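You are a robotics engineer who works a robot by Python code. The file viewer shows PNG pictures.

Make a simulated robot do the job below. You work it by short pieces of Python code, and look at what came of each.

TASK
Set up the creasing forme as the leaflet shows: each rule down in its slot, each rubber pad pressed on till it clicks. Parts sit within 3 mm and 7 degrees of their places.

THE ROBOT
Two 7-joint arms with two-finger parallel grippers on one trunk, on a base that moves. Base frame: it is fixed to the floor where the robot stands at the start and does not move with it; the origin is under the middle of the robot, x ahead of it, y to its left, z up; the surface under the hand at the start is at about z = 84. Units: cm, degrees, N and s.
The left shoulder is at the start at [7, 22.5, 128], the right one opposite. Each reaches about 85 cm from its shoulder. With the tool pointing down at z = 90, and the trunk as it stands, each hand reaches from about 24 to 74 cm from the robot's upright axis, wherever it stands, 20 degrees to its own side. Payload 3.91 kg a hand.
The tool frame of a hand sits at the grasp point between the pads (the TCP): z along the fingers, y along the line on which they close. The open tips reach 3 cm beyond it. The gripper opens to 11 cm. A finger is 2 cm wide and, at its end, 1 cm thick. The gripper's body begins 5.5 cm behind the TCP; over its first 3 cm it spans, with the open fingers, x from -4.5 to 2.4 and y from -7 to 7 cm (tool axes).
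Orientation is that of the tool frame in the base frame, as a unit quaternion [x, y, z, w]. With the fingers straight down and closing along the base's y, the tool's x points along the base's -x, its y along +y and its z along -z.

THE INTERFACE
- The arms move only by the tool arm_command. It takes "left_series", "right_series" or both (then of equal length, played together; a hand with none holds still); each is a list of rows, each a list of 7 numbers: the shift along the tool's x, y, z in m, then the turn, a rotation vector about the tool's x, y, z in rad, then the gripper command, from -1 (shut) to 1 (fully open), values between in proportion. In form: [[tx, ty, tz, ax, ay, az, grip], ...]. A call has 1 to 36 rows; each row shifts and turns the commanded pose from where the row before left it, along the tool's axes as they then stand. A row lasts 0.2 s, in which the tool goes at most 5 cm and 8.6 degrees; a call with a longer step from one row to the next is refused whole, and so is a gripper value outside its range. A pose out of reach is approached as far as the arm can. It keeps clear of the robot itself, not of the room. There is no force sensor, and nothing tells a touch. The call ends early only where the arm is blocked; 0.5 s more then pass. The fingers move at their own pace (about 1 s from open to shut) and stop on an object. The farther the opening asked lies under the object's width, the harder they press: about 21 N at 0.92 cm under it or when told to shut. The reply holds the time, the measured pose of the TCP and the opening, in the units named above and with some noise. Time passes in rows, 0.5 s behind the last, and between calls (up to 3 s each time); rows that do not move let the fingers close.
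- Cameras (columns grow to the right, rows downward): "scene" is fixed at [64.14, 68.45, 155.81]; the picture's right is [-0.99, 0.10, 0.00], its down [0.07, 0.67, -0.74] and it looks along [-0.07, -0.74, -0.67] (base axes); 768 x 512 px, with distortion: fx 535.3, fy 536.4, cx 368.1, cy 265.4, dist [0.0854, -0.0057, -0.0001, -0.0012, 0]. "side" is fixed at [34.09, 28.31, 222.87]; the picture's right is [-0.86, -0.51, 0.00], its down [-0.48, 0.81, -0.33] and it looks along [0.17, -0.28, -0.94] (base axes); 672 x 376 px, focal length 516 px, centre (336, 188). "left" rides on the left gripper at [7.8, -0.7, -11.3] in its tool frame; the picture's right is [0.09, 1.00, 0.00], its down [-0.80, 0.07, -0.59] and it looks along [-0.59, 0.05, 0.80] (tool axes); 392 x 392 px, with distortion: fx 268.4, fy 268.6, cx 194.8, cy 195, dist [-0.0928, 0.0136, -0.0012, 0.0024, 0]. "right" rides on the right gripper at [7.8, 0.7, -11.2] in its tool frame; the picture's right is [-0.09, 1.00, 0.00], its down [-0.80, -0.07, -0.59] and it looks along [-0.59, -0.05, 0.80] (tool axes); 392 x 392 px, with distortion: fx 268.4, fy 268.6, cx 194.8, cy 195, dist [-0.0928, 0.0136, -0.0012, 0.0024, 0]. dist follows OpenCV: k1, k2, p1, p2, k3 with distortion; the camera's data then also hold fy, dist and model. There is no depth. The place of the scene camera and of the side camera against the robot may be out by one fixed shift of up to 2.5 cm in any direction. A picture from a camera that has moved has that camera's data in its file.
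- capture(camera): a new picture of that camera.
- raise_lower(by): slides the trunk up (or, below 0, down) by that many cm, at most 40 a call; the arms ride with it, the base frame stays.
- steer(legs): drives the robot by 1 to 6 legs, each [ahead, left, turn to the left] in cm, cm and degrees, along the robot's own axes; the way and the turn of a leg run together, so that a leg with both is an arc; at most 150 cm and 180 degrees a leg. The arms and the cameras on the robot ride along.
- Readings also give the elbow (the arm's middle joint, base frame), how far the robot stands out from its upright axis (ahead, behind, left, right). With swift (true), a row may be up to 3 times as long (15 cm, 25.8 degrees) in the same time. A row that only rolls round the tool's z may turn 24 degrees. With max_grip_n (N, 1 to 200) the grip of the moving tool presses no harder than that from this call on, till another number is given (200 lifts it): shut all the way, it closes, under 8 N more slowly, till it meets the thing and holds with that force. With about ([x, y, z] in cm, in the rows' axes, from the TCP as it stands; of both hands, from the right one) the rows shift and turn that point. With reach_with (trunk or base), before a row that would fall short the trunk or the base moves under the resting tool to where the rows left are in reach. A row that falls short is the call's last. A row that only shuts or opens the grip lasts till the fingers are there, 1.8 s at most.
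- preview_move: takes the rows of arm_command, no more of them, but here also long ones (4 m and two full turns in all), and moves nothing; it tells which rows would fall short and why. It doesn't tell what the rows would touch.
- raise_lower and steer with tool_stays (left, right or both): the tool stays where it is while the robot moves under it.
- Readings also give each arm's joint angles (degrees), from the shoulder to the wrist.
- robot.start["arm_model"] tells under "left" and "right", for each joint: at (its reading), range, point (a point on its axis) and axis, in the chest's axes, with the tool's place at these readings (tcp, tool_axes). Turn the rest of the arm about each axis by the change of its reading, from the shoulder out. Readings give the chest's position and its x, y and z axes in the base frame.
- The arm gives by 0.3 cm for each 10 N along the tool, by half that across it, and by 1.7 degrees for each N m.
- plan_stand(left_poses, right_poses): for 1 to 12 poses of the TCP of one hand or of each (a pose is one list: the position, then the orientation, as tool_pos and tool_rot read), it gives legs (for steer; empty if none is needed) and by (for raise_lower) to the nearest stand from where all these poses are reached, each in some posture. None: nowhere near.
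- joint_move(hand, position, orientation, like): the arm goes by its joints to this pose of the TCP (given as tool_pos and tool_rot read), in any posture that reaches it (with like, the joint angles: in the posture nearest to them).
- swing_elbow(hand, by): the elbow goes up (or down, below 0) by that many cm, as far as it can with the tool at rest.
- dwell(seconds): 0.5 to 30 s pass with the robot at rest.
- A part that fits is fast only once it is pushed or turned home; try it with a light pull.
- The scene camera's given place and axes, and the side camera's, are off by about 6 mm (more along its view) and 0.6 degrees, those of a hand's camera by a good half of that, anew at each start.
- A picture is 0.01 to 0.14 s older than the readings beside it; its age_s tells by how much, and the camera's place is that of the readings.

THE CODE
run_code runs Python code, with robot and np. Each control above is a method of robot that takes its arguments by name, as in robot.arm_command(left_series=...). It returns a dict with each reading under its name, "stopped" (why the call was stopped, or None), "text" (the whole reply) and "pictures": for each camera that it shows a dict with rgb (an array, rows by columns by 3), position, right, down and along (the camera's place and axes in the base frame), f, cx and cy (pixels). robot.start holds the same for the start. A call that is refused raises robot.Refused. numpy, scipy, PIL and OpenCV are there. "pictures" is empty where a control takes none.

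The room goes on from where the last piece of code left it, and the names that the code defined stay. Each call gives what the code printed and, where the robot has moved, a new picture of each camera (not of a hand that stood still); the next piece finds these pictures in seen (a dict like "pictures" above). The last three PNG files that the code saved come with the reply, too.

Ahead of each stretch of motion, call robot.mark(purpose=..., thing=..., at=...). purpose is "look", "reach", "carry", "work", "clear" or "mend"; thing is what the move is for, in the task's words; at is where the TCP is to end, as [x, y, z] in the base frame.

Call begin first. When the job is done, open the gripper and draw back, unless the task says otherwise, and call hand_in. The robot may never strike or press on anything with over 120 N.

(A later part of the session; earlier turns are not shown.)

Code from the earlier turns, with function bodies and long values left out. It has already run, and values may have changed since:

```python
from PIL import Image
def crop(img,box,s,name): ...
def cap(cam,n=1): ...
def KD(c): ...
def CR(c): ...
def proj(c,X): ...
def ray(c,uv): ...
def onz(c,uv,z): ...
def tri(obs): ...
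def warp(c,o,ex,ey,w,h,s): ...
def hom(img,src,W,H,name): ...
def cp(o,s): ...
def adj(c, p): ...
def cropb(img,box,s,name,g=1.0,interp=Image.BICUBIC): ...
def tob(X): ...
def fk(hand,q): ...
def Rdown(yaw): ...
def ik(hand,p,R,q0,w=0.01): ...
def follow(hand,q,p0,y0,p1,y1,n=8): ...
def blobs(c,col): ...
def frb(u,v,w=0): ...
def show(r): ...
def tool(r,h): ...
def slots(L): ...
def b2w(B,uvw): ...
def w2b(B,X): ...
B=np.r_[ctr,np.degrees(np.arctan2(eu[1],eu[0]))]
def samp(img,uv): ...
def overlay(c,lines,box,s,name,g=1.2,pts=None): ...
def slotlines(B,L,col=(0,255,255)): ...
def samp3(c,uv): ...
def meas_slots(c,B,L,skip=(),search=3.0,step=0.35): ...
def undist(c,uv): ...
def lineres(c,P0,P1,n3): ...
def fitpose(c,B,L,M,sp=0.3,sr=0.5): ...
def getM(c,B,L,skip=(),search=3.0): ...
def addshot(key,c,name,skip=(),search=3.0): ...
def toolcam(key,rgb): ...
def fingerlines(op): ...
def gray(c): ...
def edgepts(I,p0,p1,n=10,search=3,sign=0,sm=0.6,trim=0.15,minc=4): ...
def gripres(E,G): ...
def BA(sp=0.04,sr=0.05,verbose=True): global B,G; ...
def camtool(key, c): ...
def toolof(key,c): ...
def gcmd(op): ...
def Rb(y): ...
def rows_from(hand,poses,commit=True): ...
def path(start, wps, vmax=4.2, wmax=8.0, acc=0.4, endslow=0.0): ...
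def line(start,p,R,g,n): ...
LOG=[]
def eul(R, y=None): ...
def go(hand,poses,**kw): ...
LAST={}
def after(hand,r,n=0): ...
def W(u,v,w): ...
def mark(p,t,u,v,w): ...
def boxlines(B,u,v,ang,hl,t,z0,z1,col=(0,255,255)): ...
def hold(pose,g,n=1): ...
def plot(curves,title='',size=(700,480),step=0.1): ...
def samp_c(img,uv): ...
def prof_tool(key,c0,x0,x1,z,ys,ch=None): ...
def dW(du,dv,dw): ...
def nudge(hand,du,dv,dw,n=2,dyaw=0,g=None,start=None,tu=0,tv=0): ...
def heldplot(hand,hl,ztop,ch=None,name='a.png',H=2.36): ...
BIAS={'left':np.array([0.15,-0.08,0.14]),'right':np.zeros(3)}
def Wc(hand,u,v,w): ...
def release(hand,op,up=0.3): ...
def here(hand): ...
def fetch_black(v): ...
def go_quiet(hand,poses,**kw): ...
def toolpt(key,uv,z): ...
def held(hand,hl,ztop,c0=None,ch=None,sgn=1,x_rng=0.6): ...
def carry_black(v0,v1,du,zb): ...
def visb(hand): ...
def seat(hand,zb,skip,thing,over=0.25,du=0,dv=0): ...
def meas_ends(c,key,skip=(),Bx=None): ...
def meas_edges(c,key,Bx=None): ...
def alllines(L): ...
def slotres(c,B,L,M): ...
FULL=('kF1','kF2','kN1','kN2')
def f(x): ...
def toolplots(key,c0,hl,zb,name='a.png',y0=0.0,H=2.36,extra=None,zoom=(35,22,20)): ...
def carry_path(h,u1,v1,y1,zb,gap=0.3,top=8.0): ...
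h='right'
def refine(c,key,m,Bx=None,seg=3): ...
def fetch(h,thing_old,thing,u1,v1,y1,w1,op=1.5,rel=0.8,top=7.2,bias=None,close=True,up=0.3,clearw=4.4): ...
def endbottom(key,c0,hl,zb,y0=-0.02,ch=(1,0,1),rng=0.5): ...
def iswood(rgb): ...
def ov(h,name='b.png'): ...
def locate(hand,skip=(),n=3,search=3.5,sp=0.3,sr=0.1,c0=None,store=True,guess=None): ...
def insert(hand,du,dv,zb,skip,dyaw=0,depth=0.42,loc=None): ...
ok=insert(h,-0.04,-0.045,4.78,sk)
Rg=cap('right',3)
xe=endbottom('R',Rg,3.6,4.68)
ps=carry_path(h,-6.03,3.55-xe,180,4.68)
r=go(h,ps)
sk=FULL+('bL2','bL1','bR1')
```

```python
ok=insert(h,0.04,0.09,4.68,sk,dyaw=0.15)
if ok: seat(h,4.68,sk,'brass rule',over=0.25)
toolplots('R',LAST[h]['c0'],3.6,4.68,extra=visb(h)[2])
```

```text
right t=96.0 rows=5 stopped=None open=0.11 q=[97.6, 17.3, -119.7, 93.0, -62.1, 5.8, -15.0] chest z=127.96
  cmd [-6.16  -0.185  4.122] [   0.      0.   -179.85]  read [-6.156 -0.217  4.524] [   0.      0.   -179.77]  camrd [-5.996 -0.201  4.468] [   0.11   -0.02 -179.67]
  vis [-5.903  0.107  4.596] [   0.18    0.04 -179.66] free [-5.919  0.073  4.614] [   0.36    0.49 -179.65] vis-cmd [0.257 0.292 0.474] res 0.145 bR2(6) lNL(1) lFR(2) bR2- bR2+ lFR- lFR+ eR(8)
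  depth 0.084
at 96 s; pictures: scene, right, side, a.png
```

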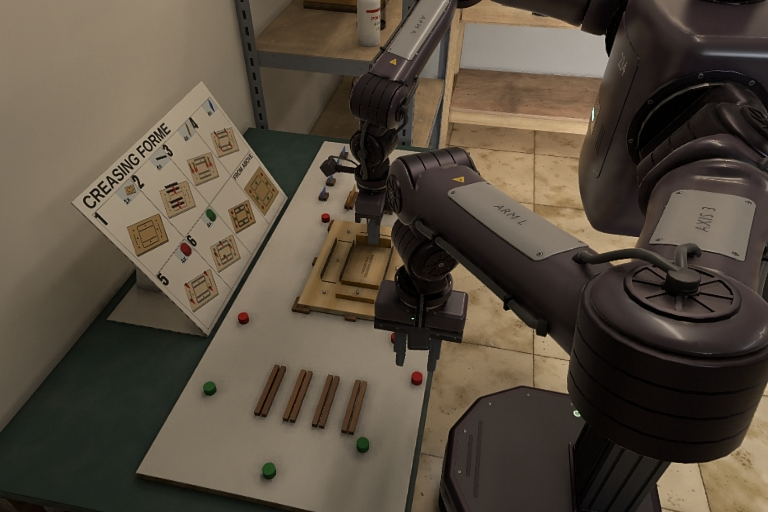

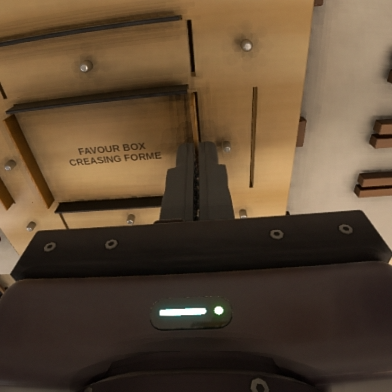

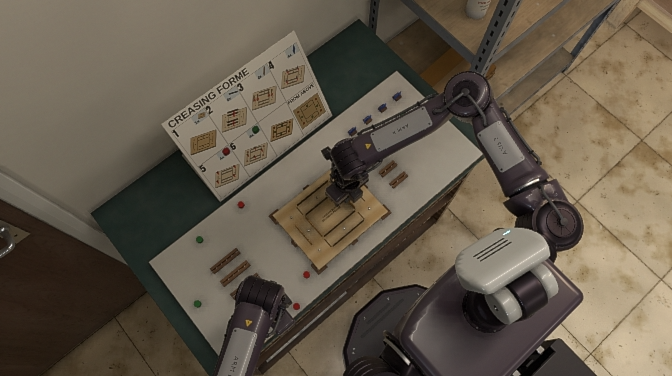

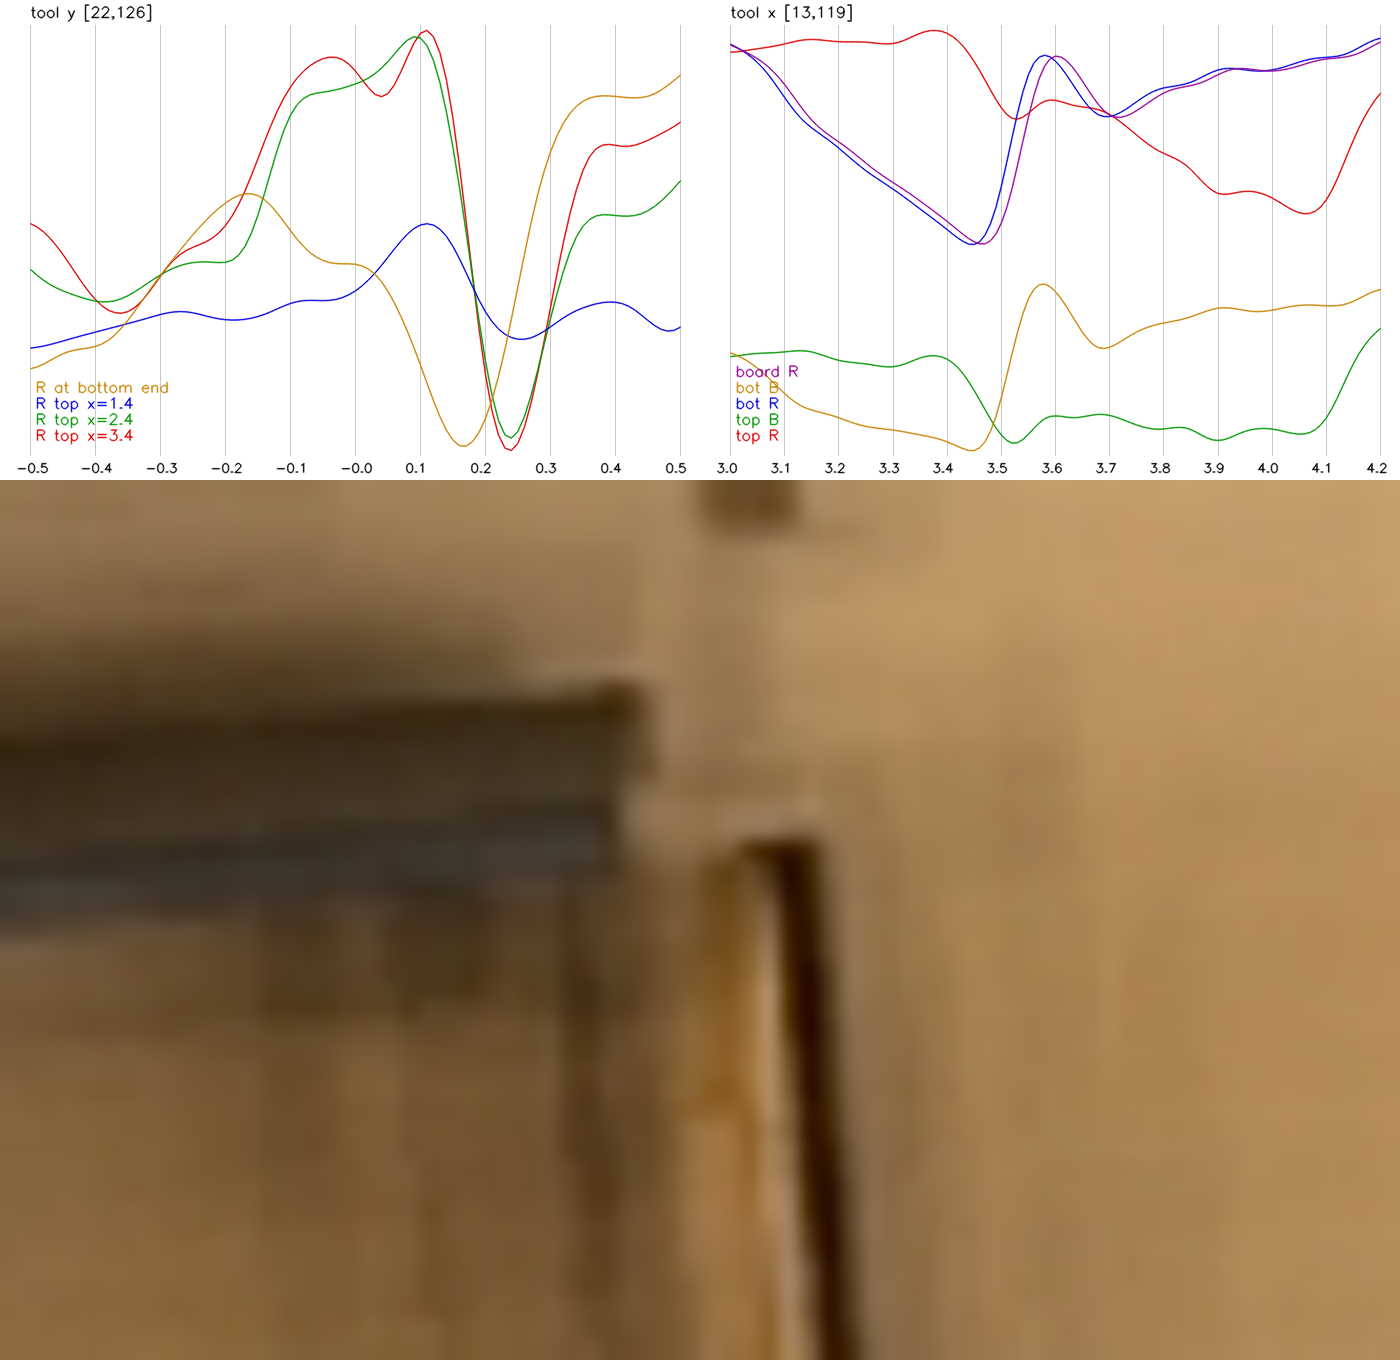

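```python
a=nudge(h,-0.03,-0.03,0.30,1,dyaw=-0.2); a+=nudge(h,-0.125,0,0,1,start=a[-1]); r=go(h,a+hold(a[-1],-1)); c2=locate(h,skip=sk)
toolplots('R',LAST[h]['c0'],3.6,4.6,extra=visb(h)[2])
```

```text
right t=96.8 rows=3 stopped=None open=0.11 q=[97.6, 17.9, -119.6, 93.5, -62.0, 5.5, -14.6] chest z=127.98
  cmd [-6.315 -0.215  4.422] [  0.     0.   179.95]  read [-6.25  -0.153  4.484] [  0.21  -0.15 179.77]  camrd [-6.188 -0.179  4.528] [  0.09  -0.17 179.8 ]
  vis [-6.056  0.11   4.478] [  0.09  -0.05 179.95] free [-6.03   0.081  4.471] [ -0.23   0.33 179.96] vis-cmd [0.259 0.325 0.056] res 0.162 bR2(6) lFR(2) bR2- bR2+ lFR- lFR+ eR(8)
at 97 s; pictures: scene, side, a.png
```

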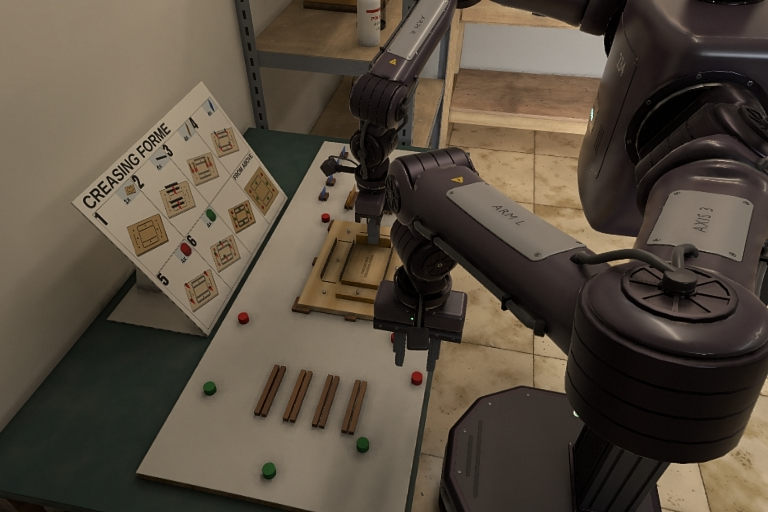

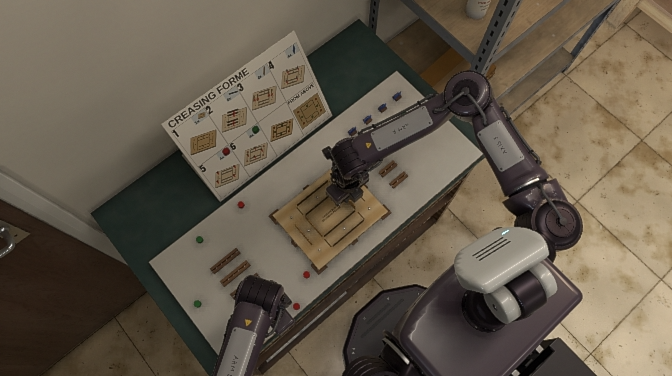

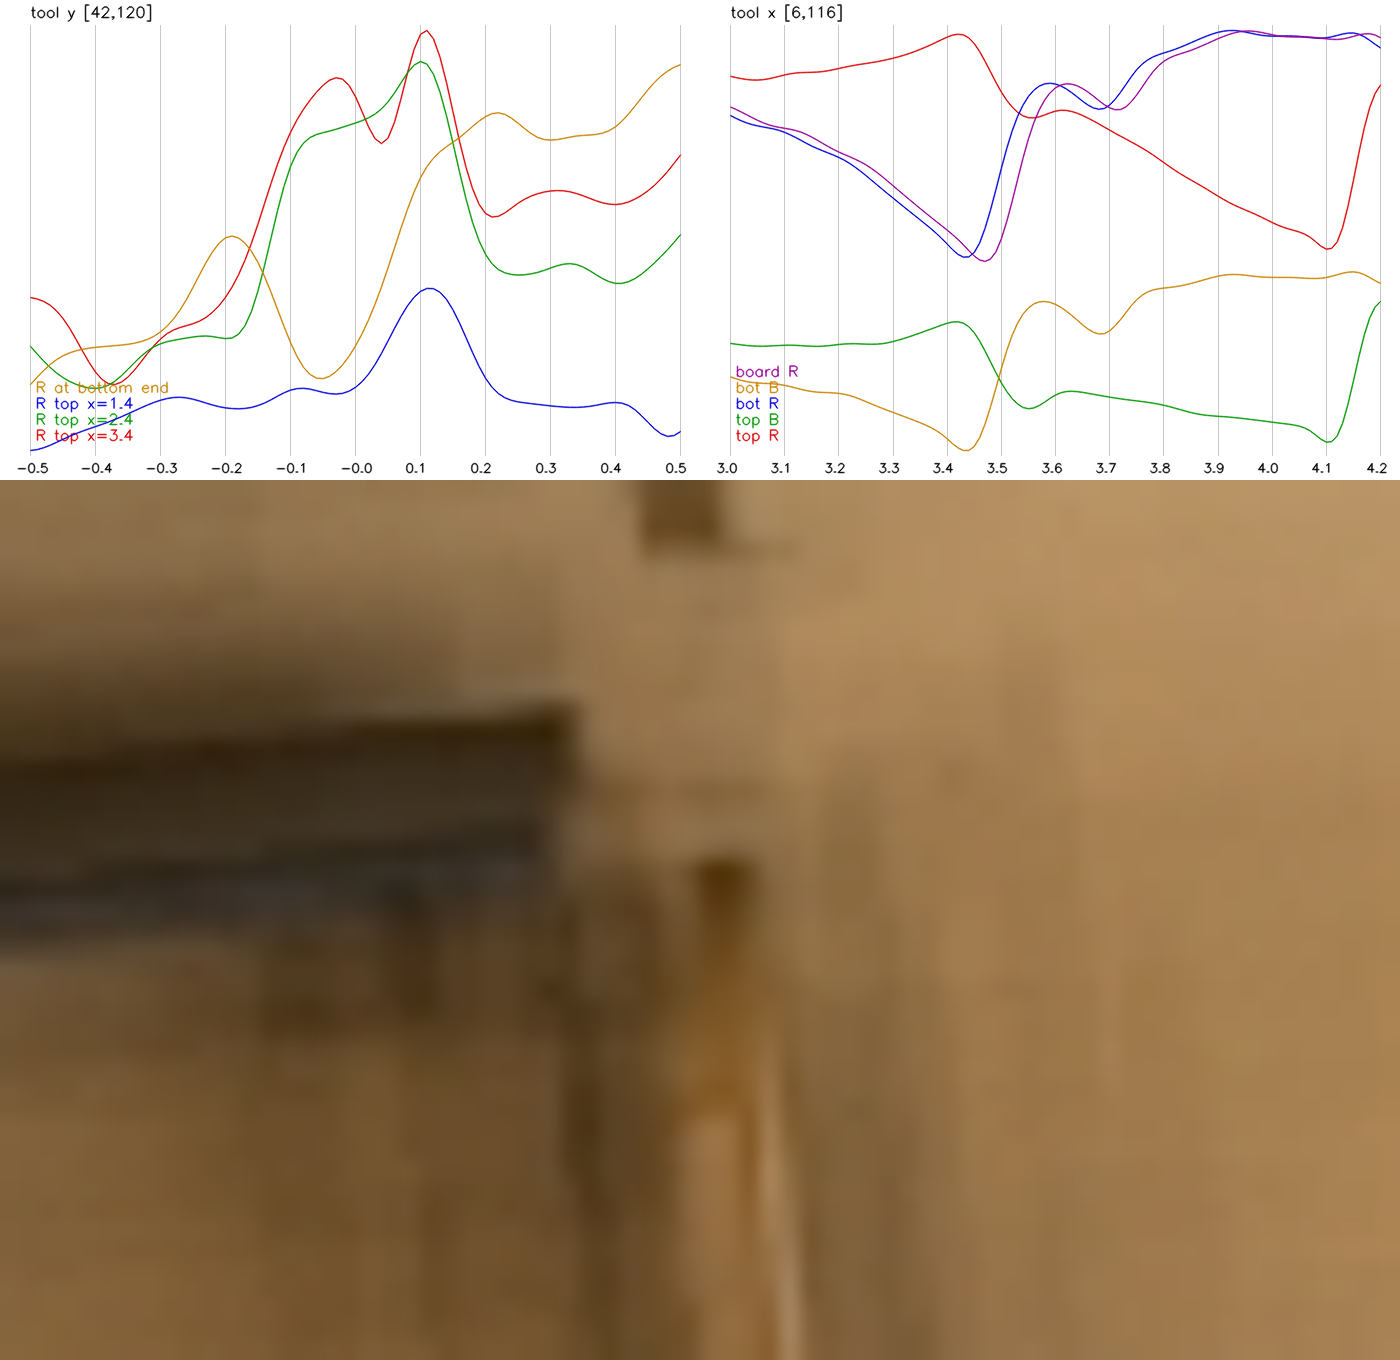

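```python
seat(h,4.6,sk,'brass rule',over=0.25,dv=-0.05,du=0.01)
```

```text
right t=97.8 rows=3 stopped=None open=0.11 q=[96.2, 17.5, -120.2, 92.4, -61.1, 4.8, -15.2] chest z=128.01
  cmd [-6.305 -0.265  3.094] [  0.     0.   179.95]  read [-6.096 -0.29   3.334] [  0.32  -0.17 179.77]  camrd [-6.106 -0.358  3.415] [  0.29  -0.13 179.88]
  vis [-6.07   0.026  3.374] [  0.26  -0.15 179.79] free [-6.062  0.037  3.326] [  0.01  -0.43 179.65] vis-cmd [0.235 0.291 0.28 ] res 0.084 bR2(6) bR2- bR2+ lFR- lFR+ eR(7)
  seated depth 1.226
at 98 s; pictures: scene, right, side
```

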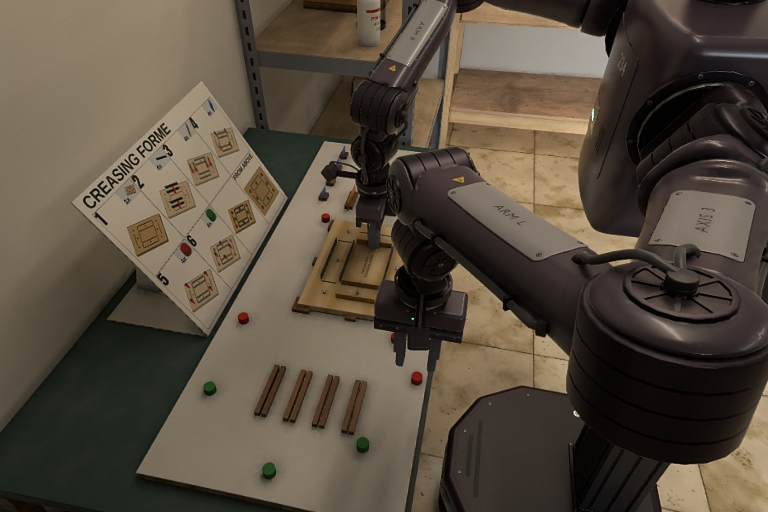

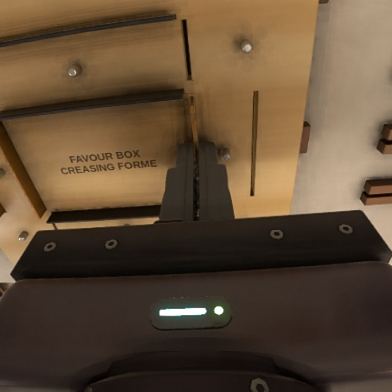

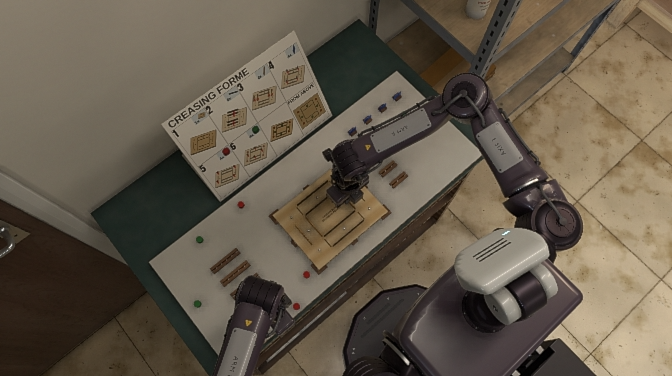

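```python
r=fetch(h,'brass rule','brass rule',-21.5,8.5,90-0.05,3.2,bias=(-0.1,0.07,0.04))
Rg=cap('right',3); xe=endbottom('R',Rg,3.6,4.66)
assert 0.05<r['right_opening']<0.25 and abs(xe-3.55)<0.3
BIAS[h]=np.array([0.2,0.29,0.07])
ps=carry_path(h,-9.64,3.55-xe,180-0.05,4.66,gap=0.25); mark('carry','brass rule',-9.64,3.55-xe,3.46); r=go(h,ps)
sk=FULL+('bL2','bL1','bR1','bR2'); c2=locate(h,skip=sk)
ov(h); toolplots('R',LAST[h]['c0'],3.6,4.66,extra=visb(h)[2])
```

```text
(t 98.4 open 0.79 stopped None [-6.2  -0.26  3.35] )
right t=103.0 rows=20 stopped=None open=0.1 q=[89.0, 32.7, -111.8, 74.7, -68.2, 4.8, 43.2] chest z=128.15
  cmd [-21.4    8.43   3.16] [ 0.    0.   89.95]  read [-21.563   8.358   3.444] [-0.28 -0.2  89.93]  camrd [-21.42    8.428   3.24 ] [-0.09 -0.13 89.87]
  bottom end x 3.63 y -0.1 0.075
right t=106.9 rows=19 stopped=None open=0.1 q=[98.9, 23.8, -120.5, 97.0, -62.5, 4.8, -17.2] chest z=127.93
  cmd [-9.84 -0.37  4.84] [  0.     0.   179.95]  read [-9.925 -0.222  4.854] [ -0.34   0.05 179.42]  camrd [-9.889 -0.277  4.905] [ -0.19  -0.1  179.47]
  vis [-9.711 -0.022  5.002] [ -0.16  -0.16 179.46] free [-9.709  0.009  4.98 ] [ -0.16  -0.46 179.57] vis-cmd [0.129 0.348 0.162] res 0.126 lNL(1) lFR(2) lFR- lFR+ lNR+ eR(7)
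at 107 s; pictures: scene, right, side, b.png, a.png
```

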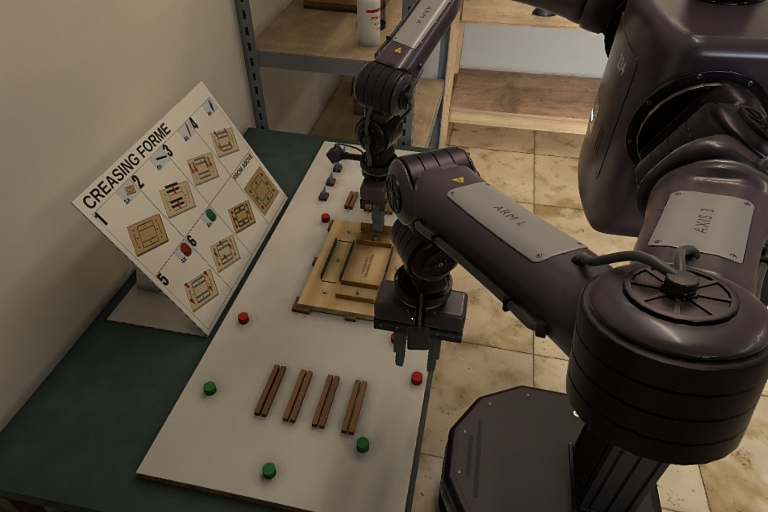

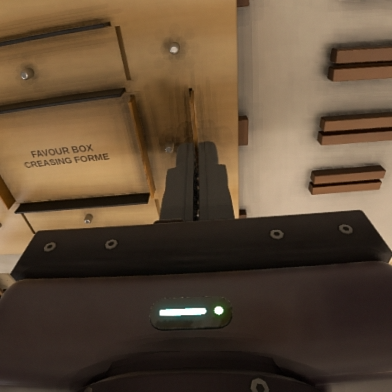

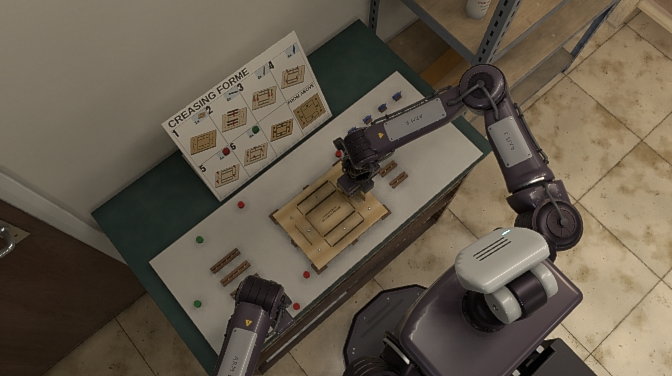

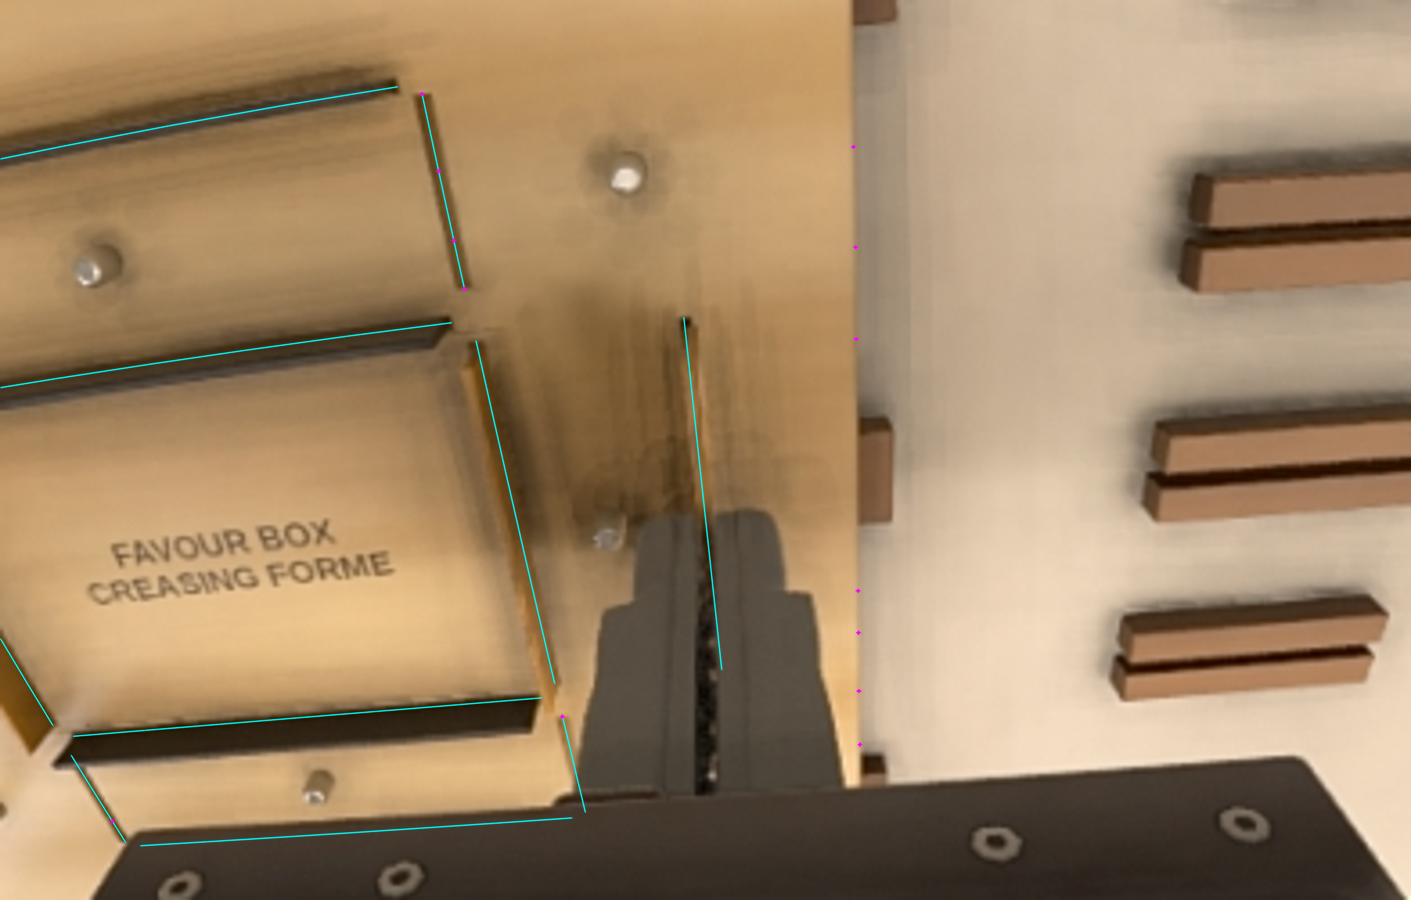

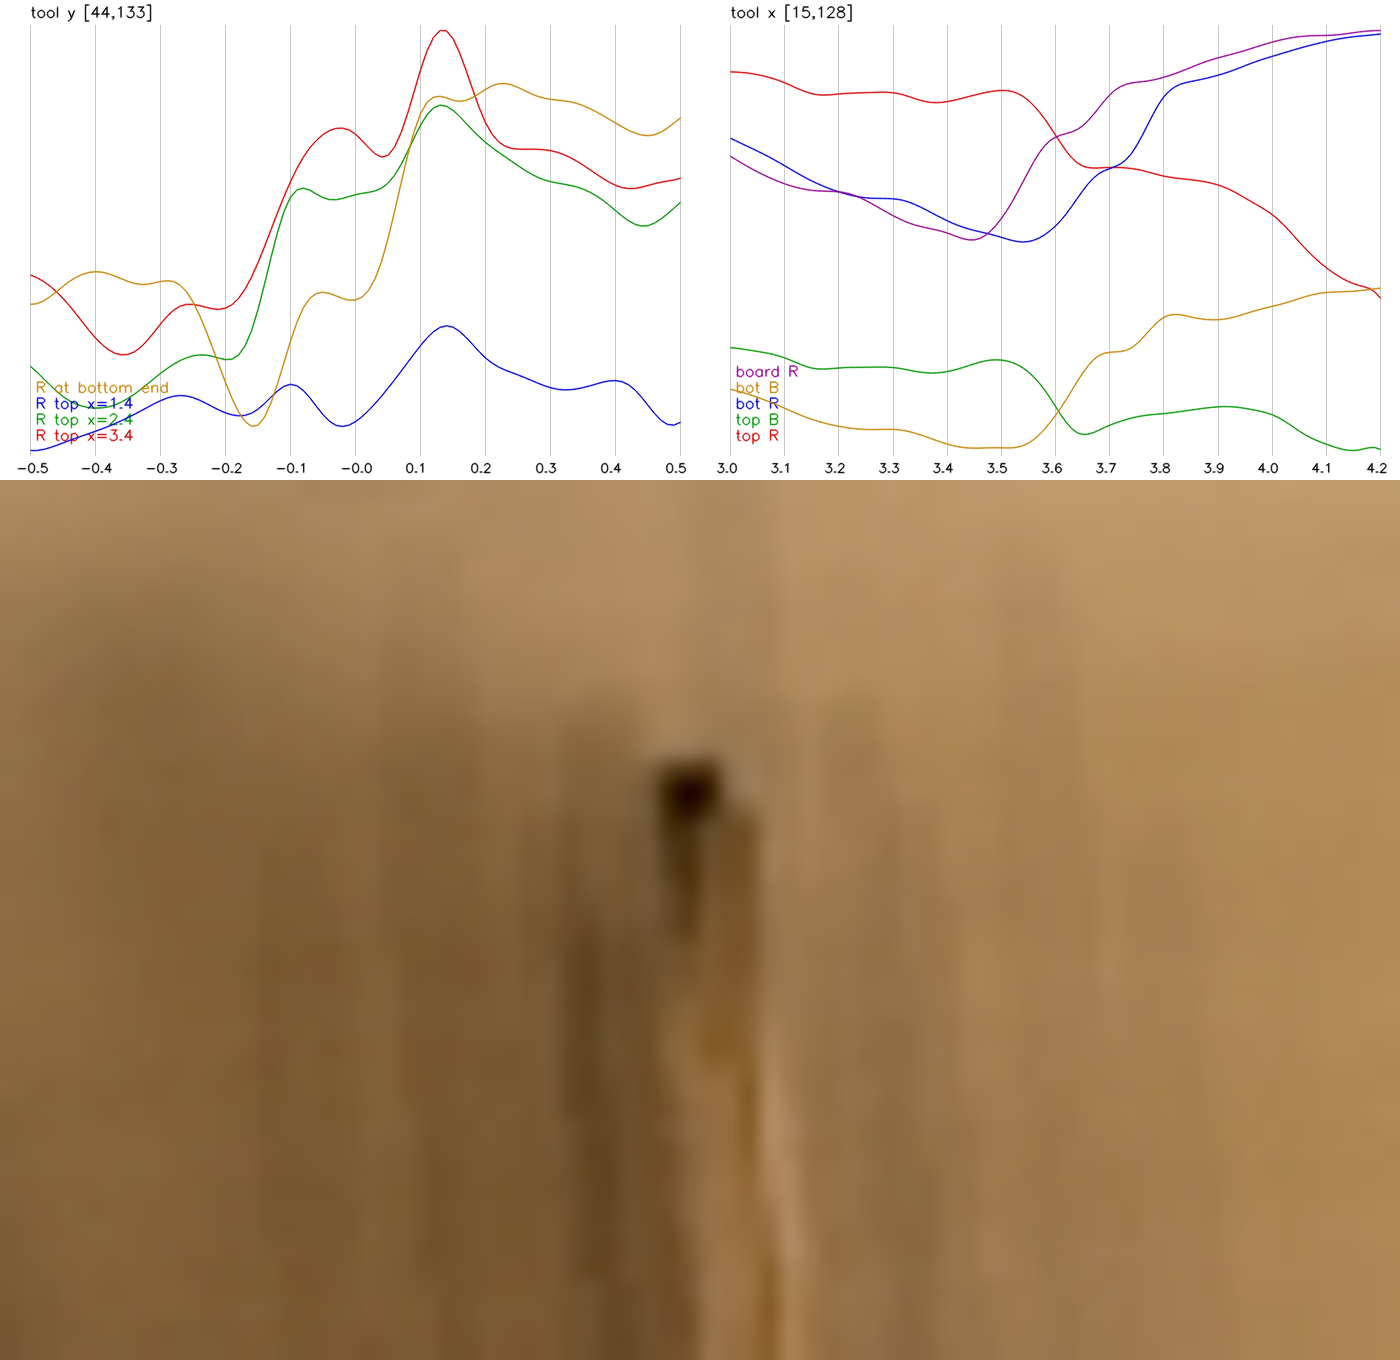

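```python
ps=nudge(h,0.04,-0.04,-0.19,1,dyaw=0.3); r=go(h,ps+hold(ps[-1],-1)); c2=locate(h,skip=sk)
toolplots('R',LAST[h]['c0'],3.6,4.66,extra=visb(h)[2])
```

```text
right t=107.4 rows=2 stopped=None open=0.1 q=[98.7, 23.6, -120.6, 96.9, -62.4, 4.7, -17.5] chest z=127.93
  cmd [-9.8  -0.41  4.65] [   0.      0.   -179.75]  read [-9.799 -0.381  4.704] [ -0.13  -0.09 179.77]  camrd [-9.715 -0.329  4.763] [ -0.23  -0.24 179.95]
  vis [-9.655 -0.07   4.812] [ -0.16  -0.27 179.94] free [-9.678 -0.052  4.782] [   0.01   -0.41 -179.89] vis-cmd [0.145 0.34  0.162] res 0.132 lNL(1) lFR(2) lFR- lFR+ lNR+ eR(6)
at 107 s; pictures: scene, side, a.png
```

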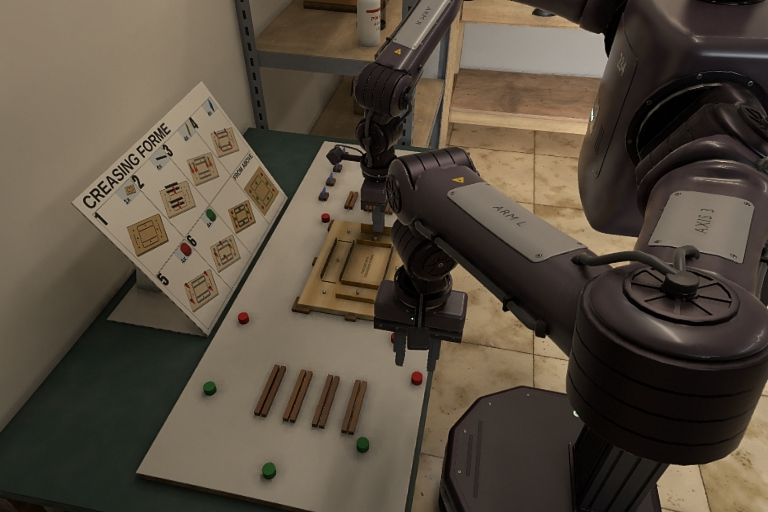

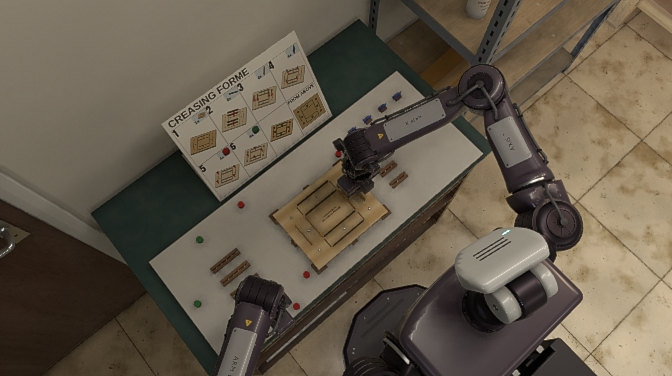

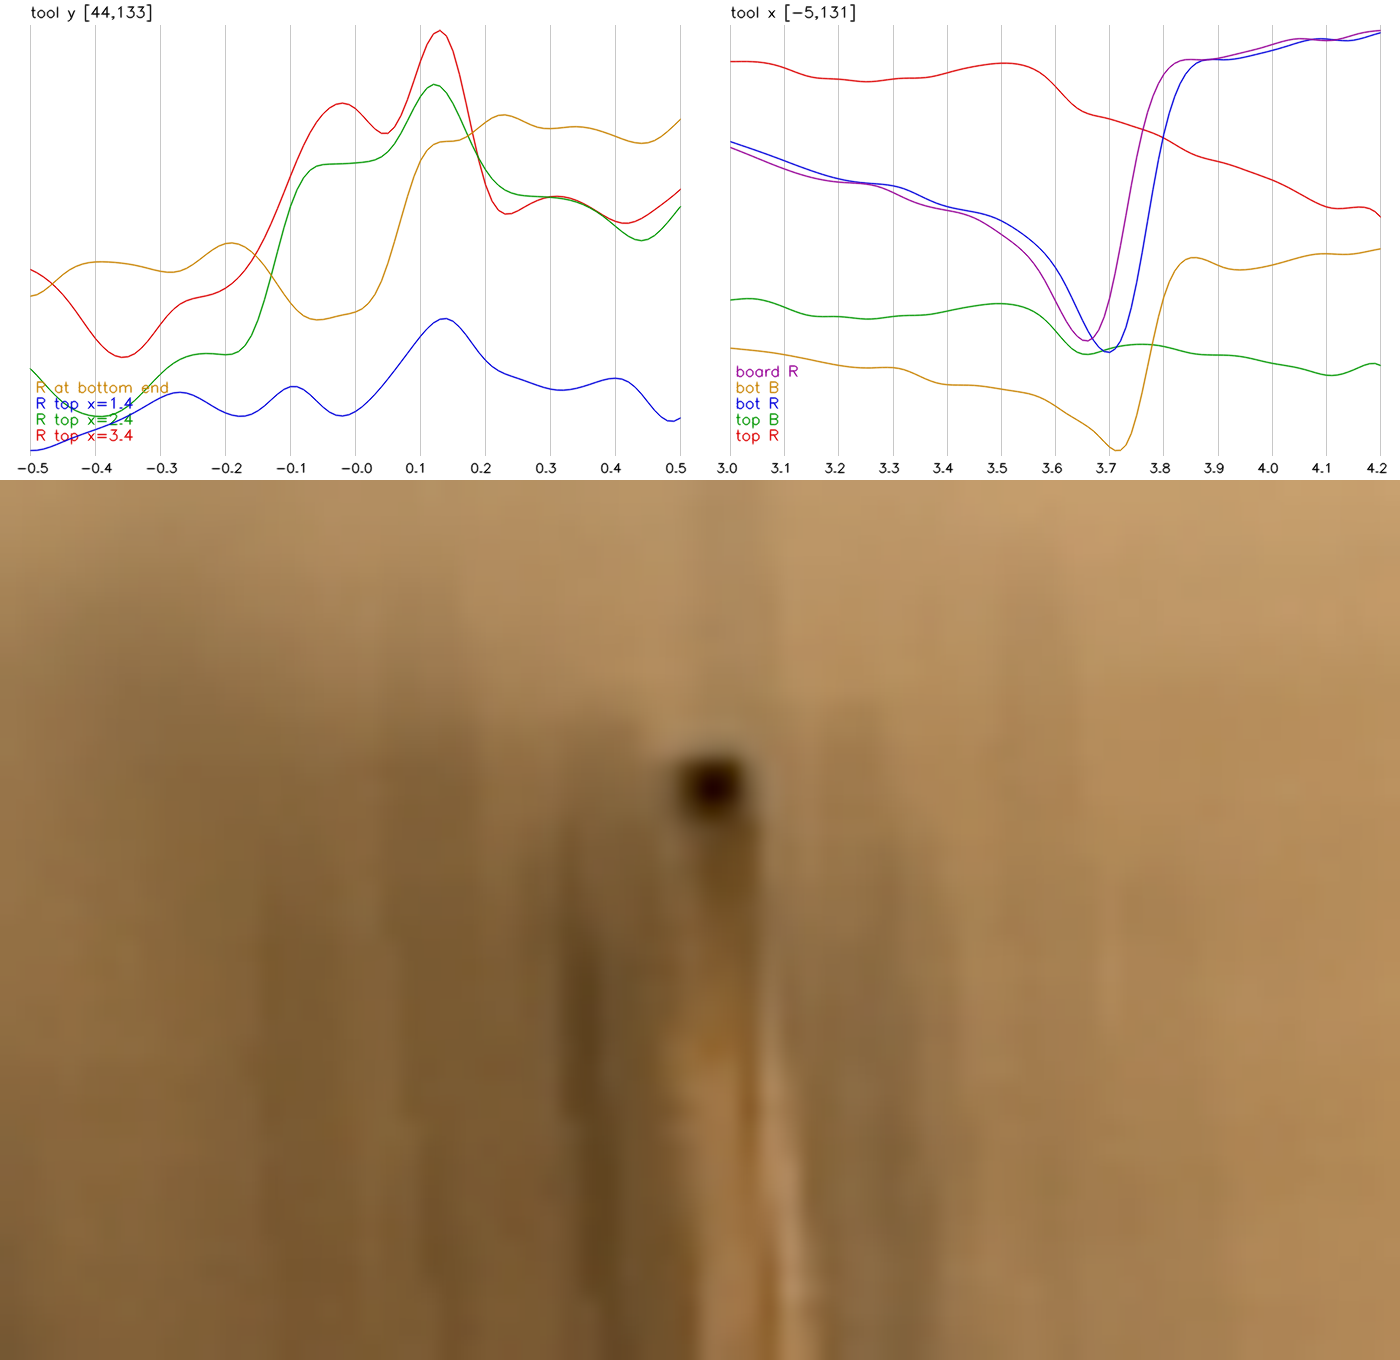

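```python
a=nudge(h,0.045,0.01,0.0,1); a=nudge(h,0.045,0.01,-0.1,1); a+=hold(a[-1],-1); a+=nudge(h,0,0,-0.35,2,start=a[-1]); go(h,a); c2=locate(h,skip=sk,n=2)
if visb(h)[2]<4.47: seat(h,4.72,sk,'brass rule',over=0.3)
toolplots('R',LAST[h]['c0'],3.6,4.66,extra=visb(h)[2])
```

```text
right t=108.4 rows=4 stopped=None open=0.1 q=[98.3, 23.2, -120.7, 96.6, -62.1, 4.3, -17.5] chest z=127.93
  cmd [-9.755 -0.4    4.2  ] [   0.      0.   -179.75]  read [-9.666 -0.362  4.374] [ -0.23   0.04 179.77]  camrd [-9.632 -0.46   4.342] [ -0.24  -0.16 179.97]
  vis [-9.56  -0.049  4.449] [ -0.2   -0.2  179.96] free [-9.534 -0.008  4.469] [  -0.48   -0.71 -179.98] vis-cmd [0.195 0.351 0.249] res 0.134 lNL(1) lFR(2) lFR- lFR+ eR(6)
right t=109.3 rows=3 stopped=None open=0.1 q=[97.1, 22.8, -121.1, 95.5, -61.4, 3.6, -18.1] chest z=128.02
  cmd [-9.755 -0.4    2.971] [   0.      0.   -179.75]  read [-9.717 -0.45   3.594] [  -0.34    0.06 -180.  ]  camrd [-9.612 -0.293  3.469] [ -0.36  -0.   179.91]
  vis [-9.581 -0.073  3.572] [ -0.34  -0.01 179.88] free [-9.584 -0.075  3.57 ] [ -0.31   0.01 179.88] vis-cmd [0.174 0.327 0.601] res 0.022 lNL(1) lFR(2) lFR+ lNR+ eR(6)
  seated depth 1.148
at 109 s; pictures: scene, right, side, a.png
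```

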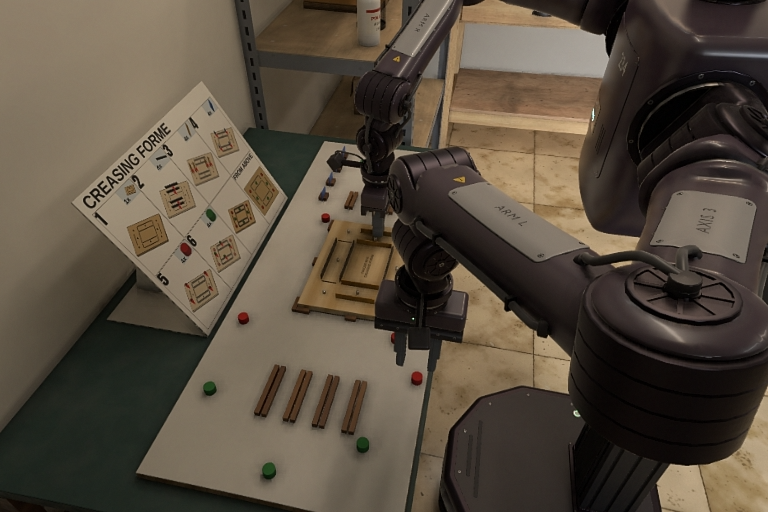

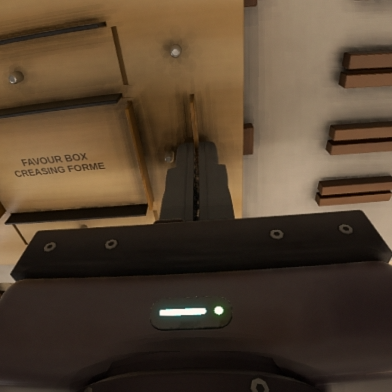

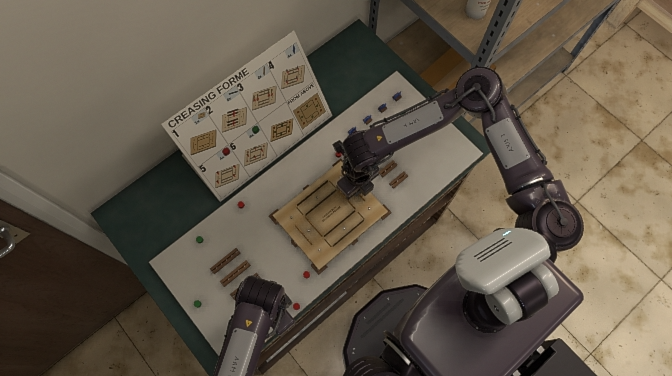

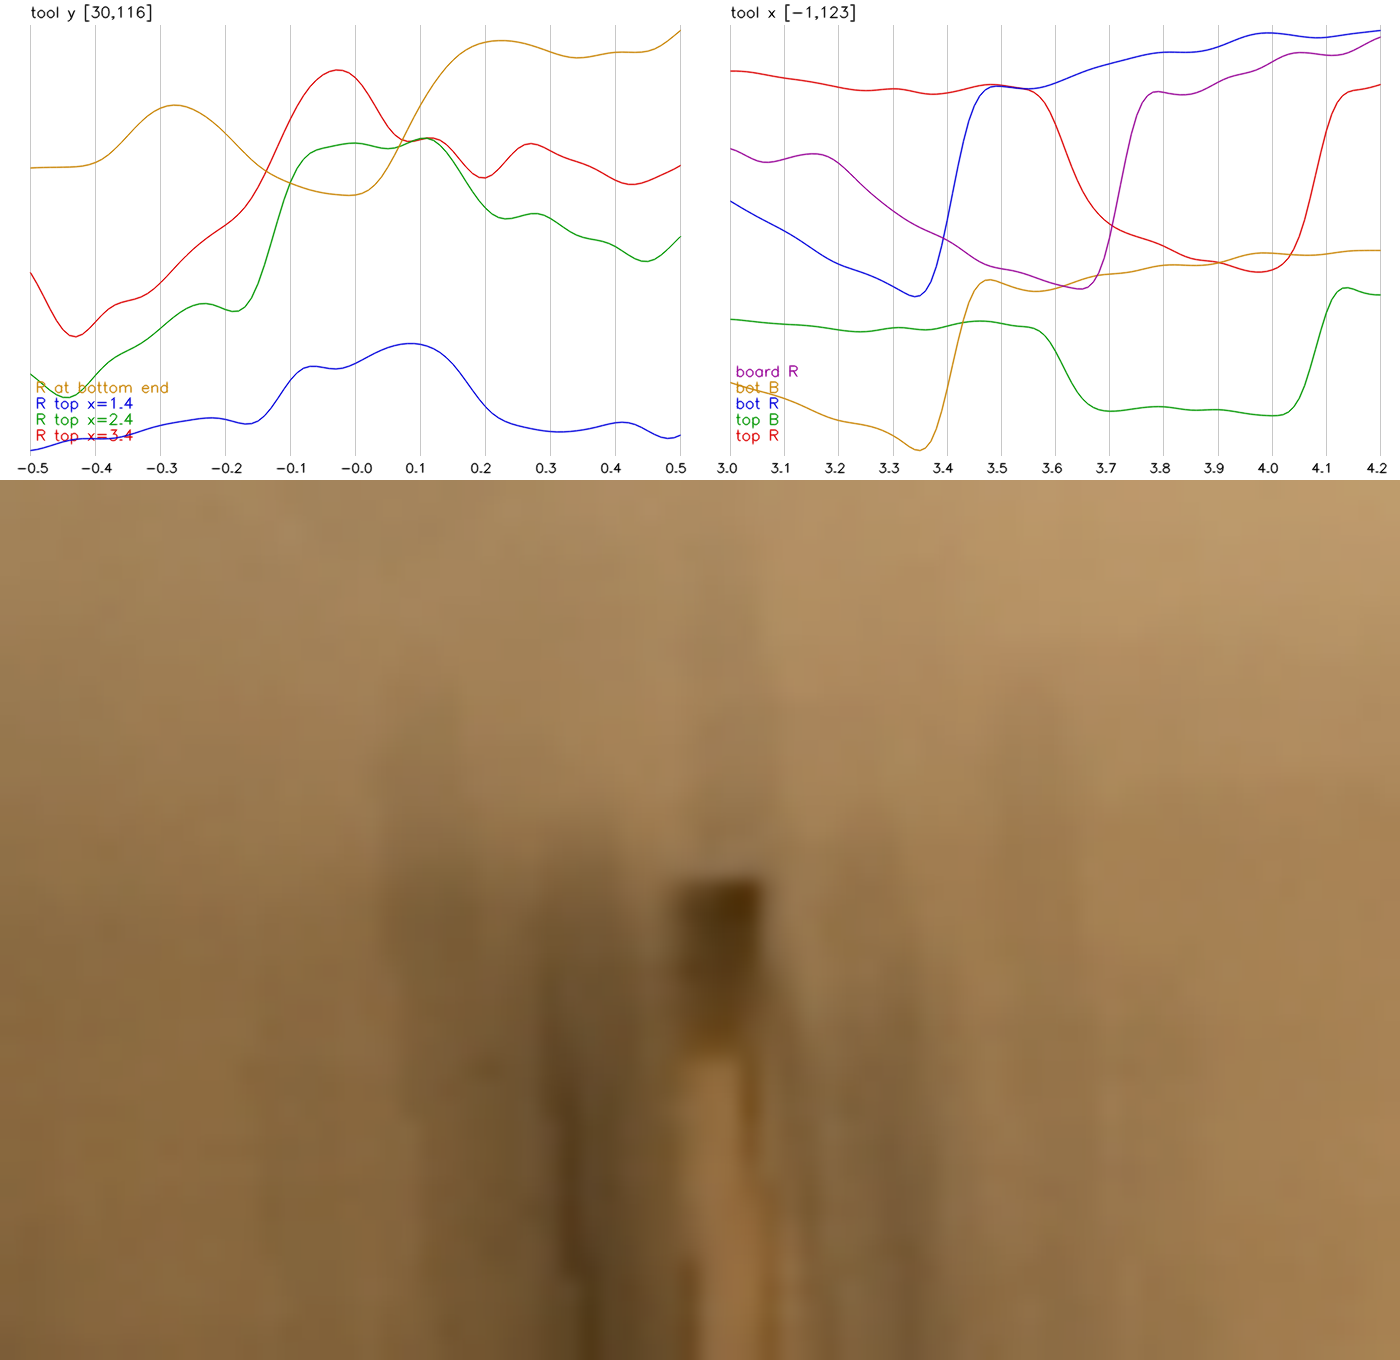

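```python
PINS={'FL':(9,6),'NL':(9,-6),'FR':(-9,6),'NR':(-9,-6),'ML':(7.8,0),'MR':(-7.8,0),'FM':(0,5.8),'NM':(0,-5.8)}
def circ(u,v,w,r): 
    a=np.linspace(0,2*np.pi,33); return b2w(B,np.c_[u+r*np.cos(a),v+r*np.sin(a),0*a+w])
RS=[l for hh,l in LOG if hh=='right' and 'c2' in l]
print([w2b(B,l['vis'][0]).round(2).tolist() for l in RS])
def pintiles(ls,names,lines,s=9,hw=13):
    rows=[]
    for l in ls:
        row=[]
        for n in names:
            u,v=PINS[n]; q=proj(l['c2'],W(u,v,0.3))[0].astype(int)
            if not(hw<q[0]<391-hw and hw<q[1]<215): row.append(np.zeros((2*hw*s,2*hw*s,3),np.uint8)); continue
            row.append(overlay(l['c2'],lines(u,v),(q[0]-hw,q[1]-hw,q[0]+hw,q[1]+hw),s,None,1.1))
        rows.append(np.hstack(row))
    return np.vstack(rows)
sel=[RS[i] for i in(1,5,10,14)]
Image.fromarray(pintiles(sel,['FL','FM','FR','ML','MR','NM'],lambda u,v:[])).save('a.png')
Image.fromarray(pintiles(sel,['FL','FM','FR','ML','MR','NM'],lambda u,v:[(circ(u,v,0,0.3),(0,255,255)),(circ(u,v,0.7,0.17),(255,0,0))])).save('b.png')
```

```text
[[-21.28, -4.71, 13.71], [9.78, 0.4, 5.08], [9.44, 0.18, 4.95], [9.57, 0.12, 4.5], [9.58, 0.12, 3.49], [6.16, 0.13, 5.04], [6.13, 0.09, 4.99], [6.02, 0.16, 4.88], [5.96, 0.1, 4.36], [5.96, 0.02, 3.46], [-6.09, -0.02, 5.01], [-5.9, 0.11, 4.6], [-6.06, 0.11, 4.48], [-6.07, 0.03, 3.37], [-9.71, -0.02, 5.0], [-9.65, -0.07, 4.81], [-9.56, -0.05, 4.45], [-9.58, -0.07, 3.57]]
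at 109 s; pictures: a.png, b.png
```

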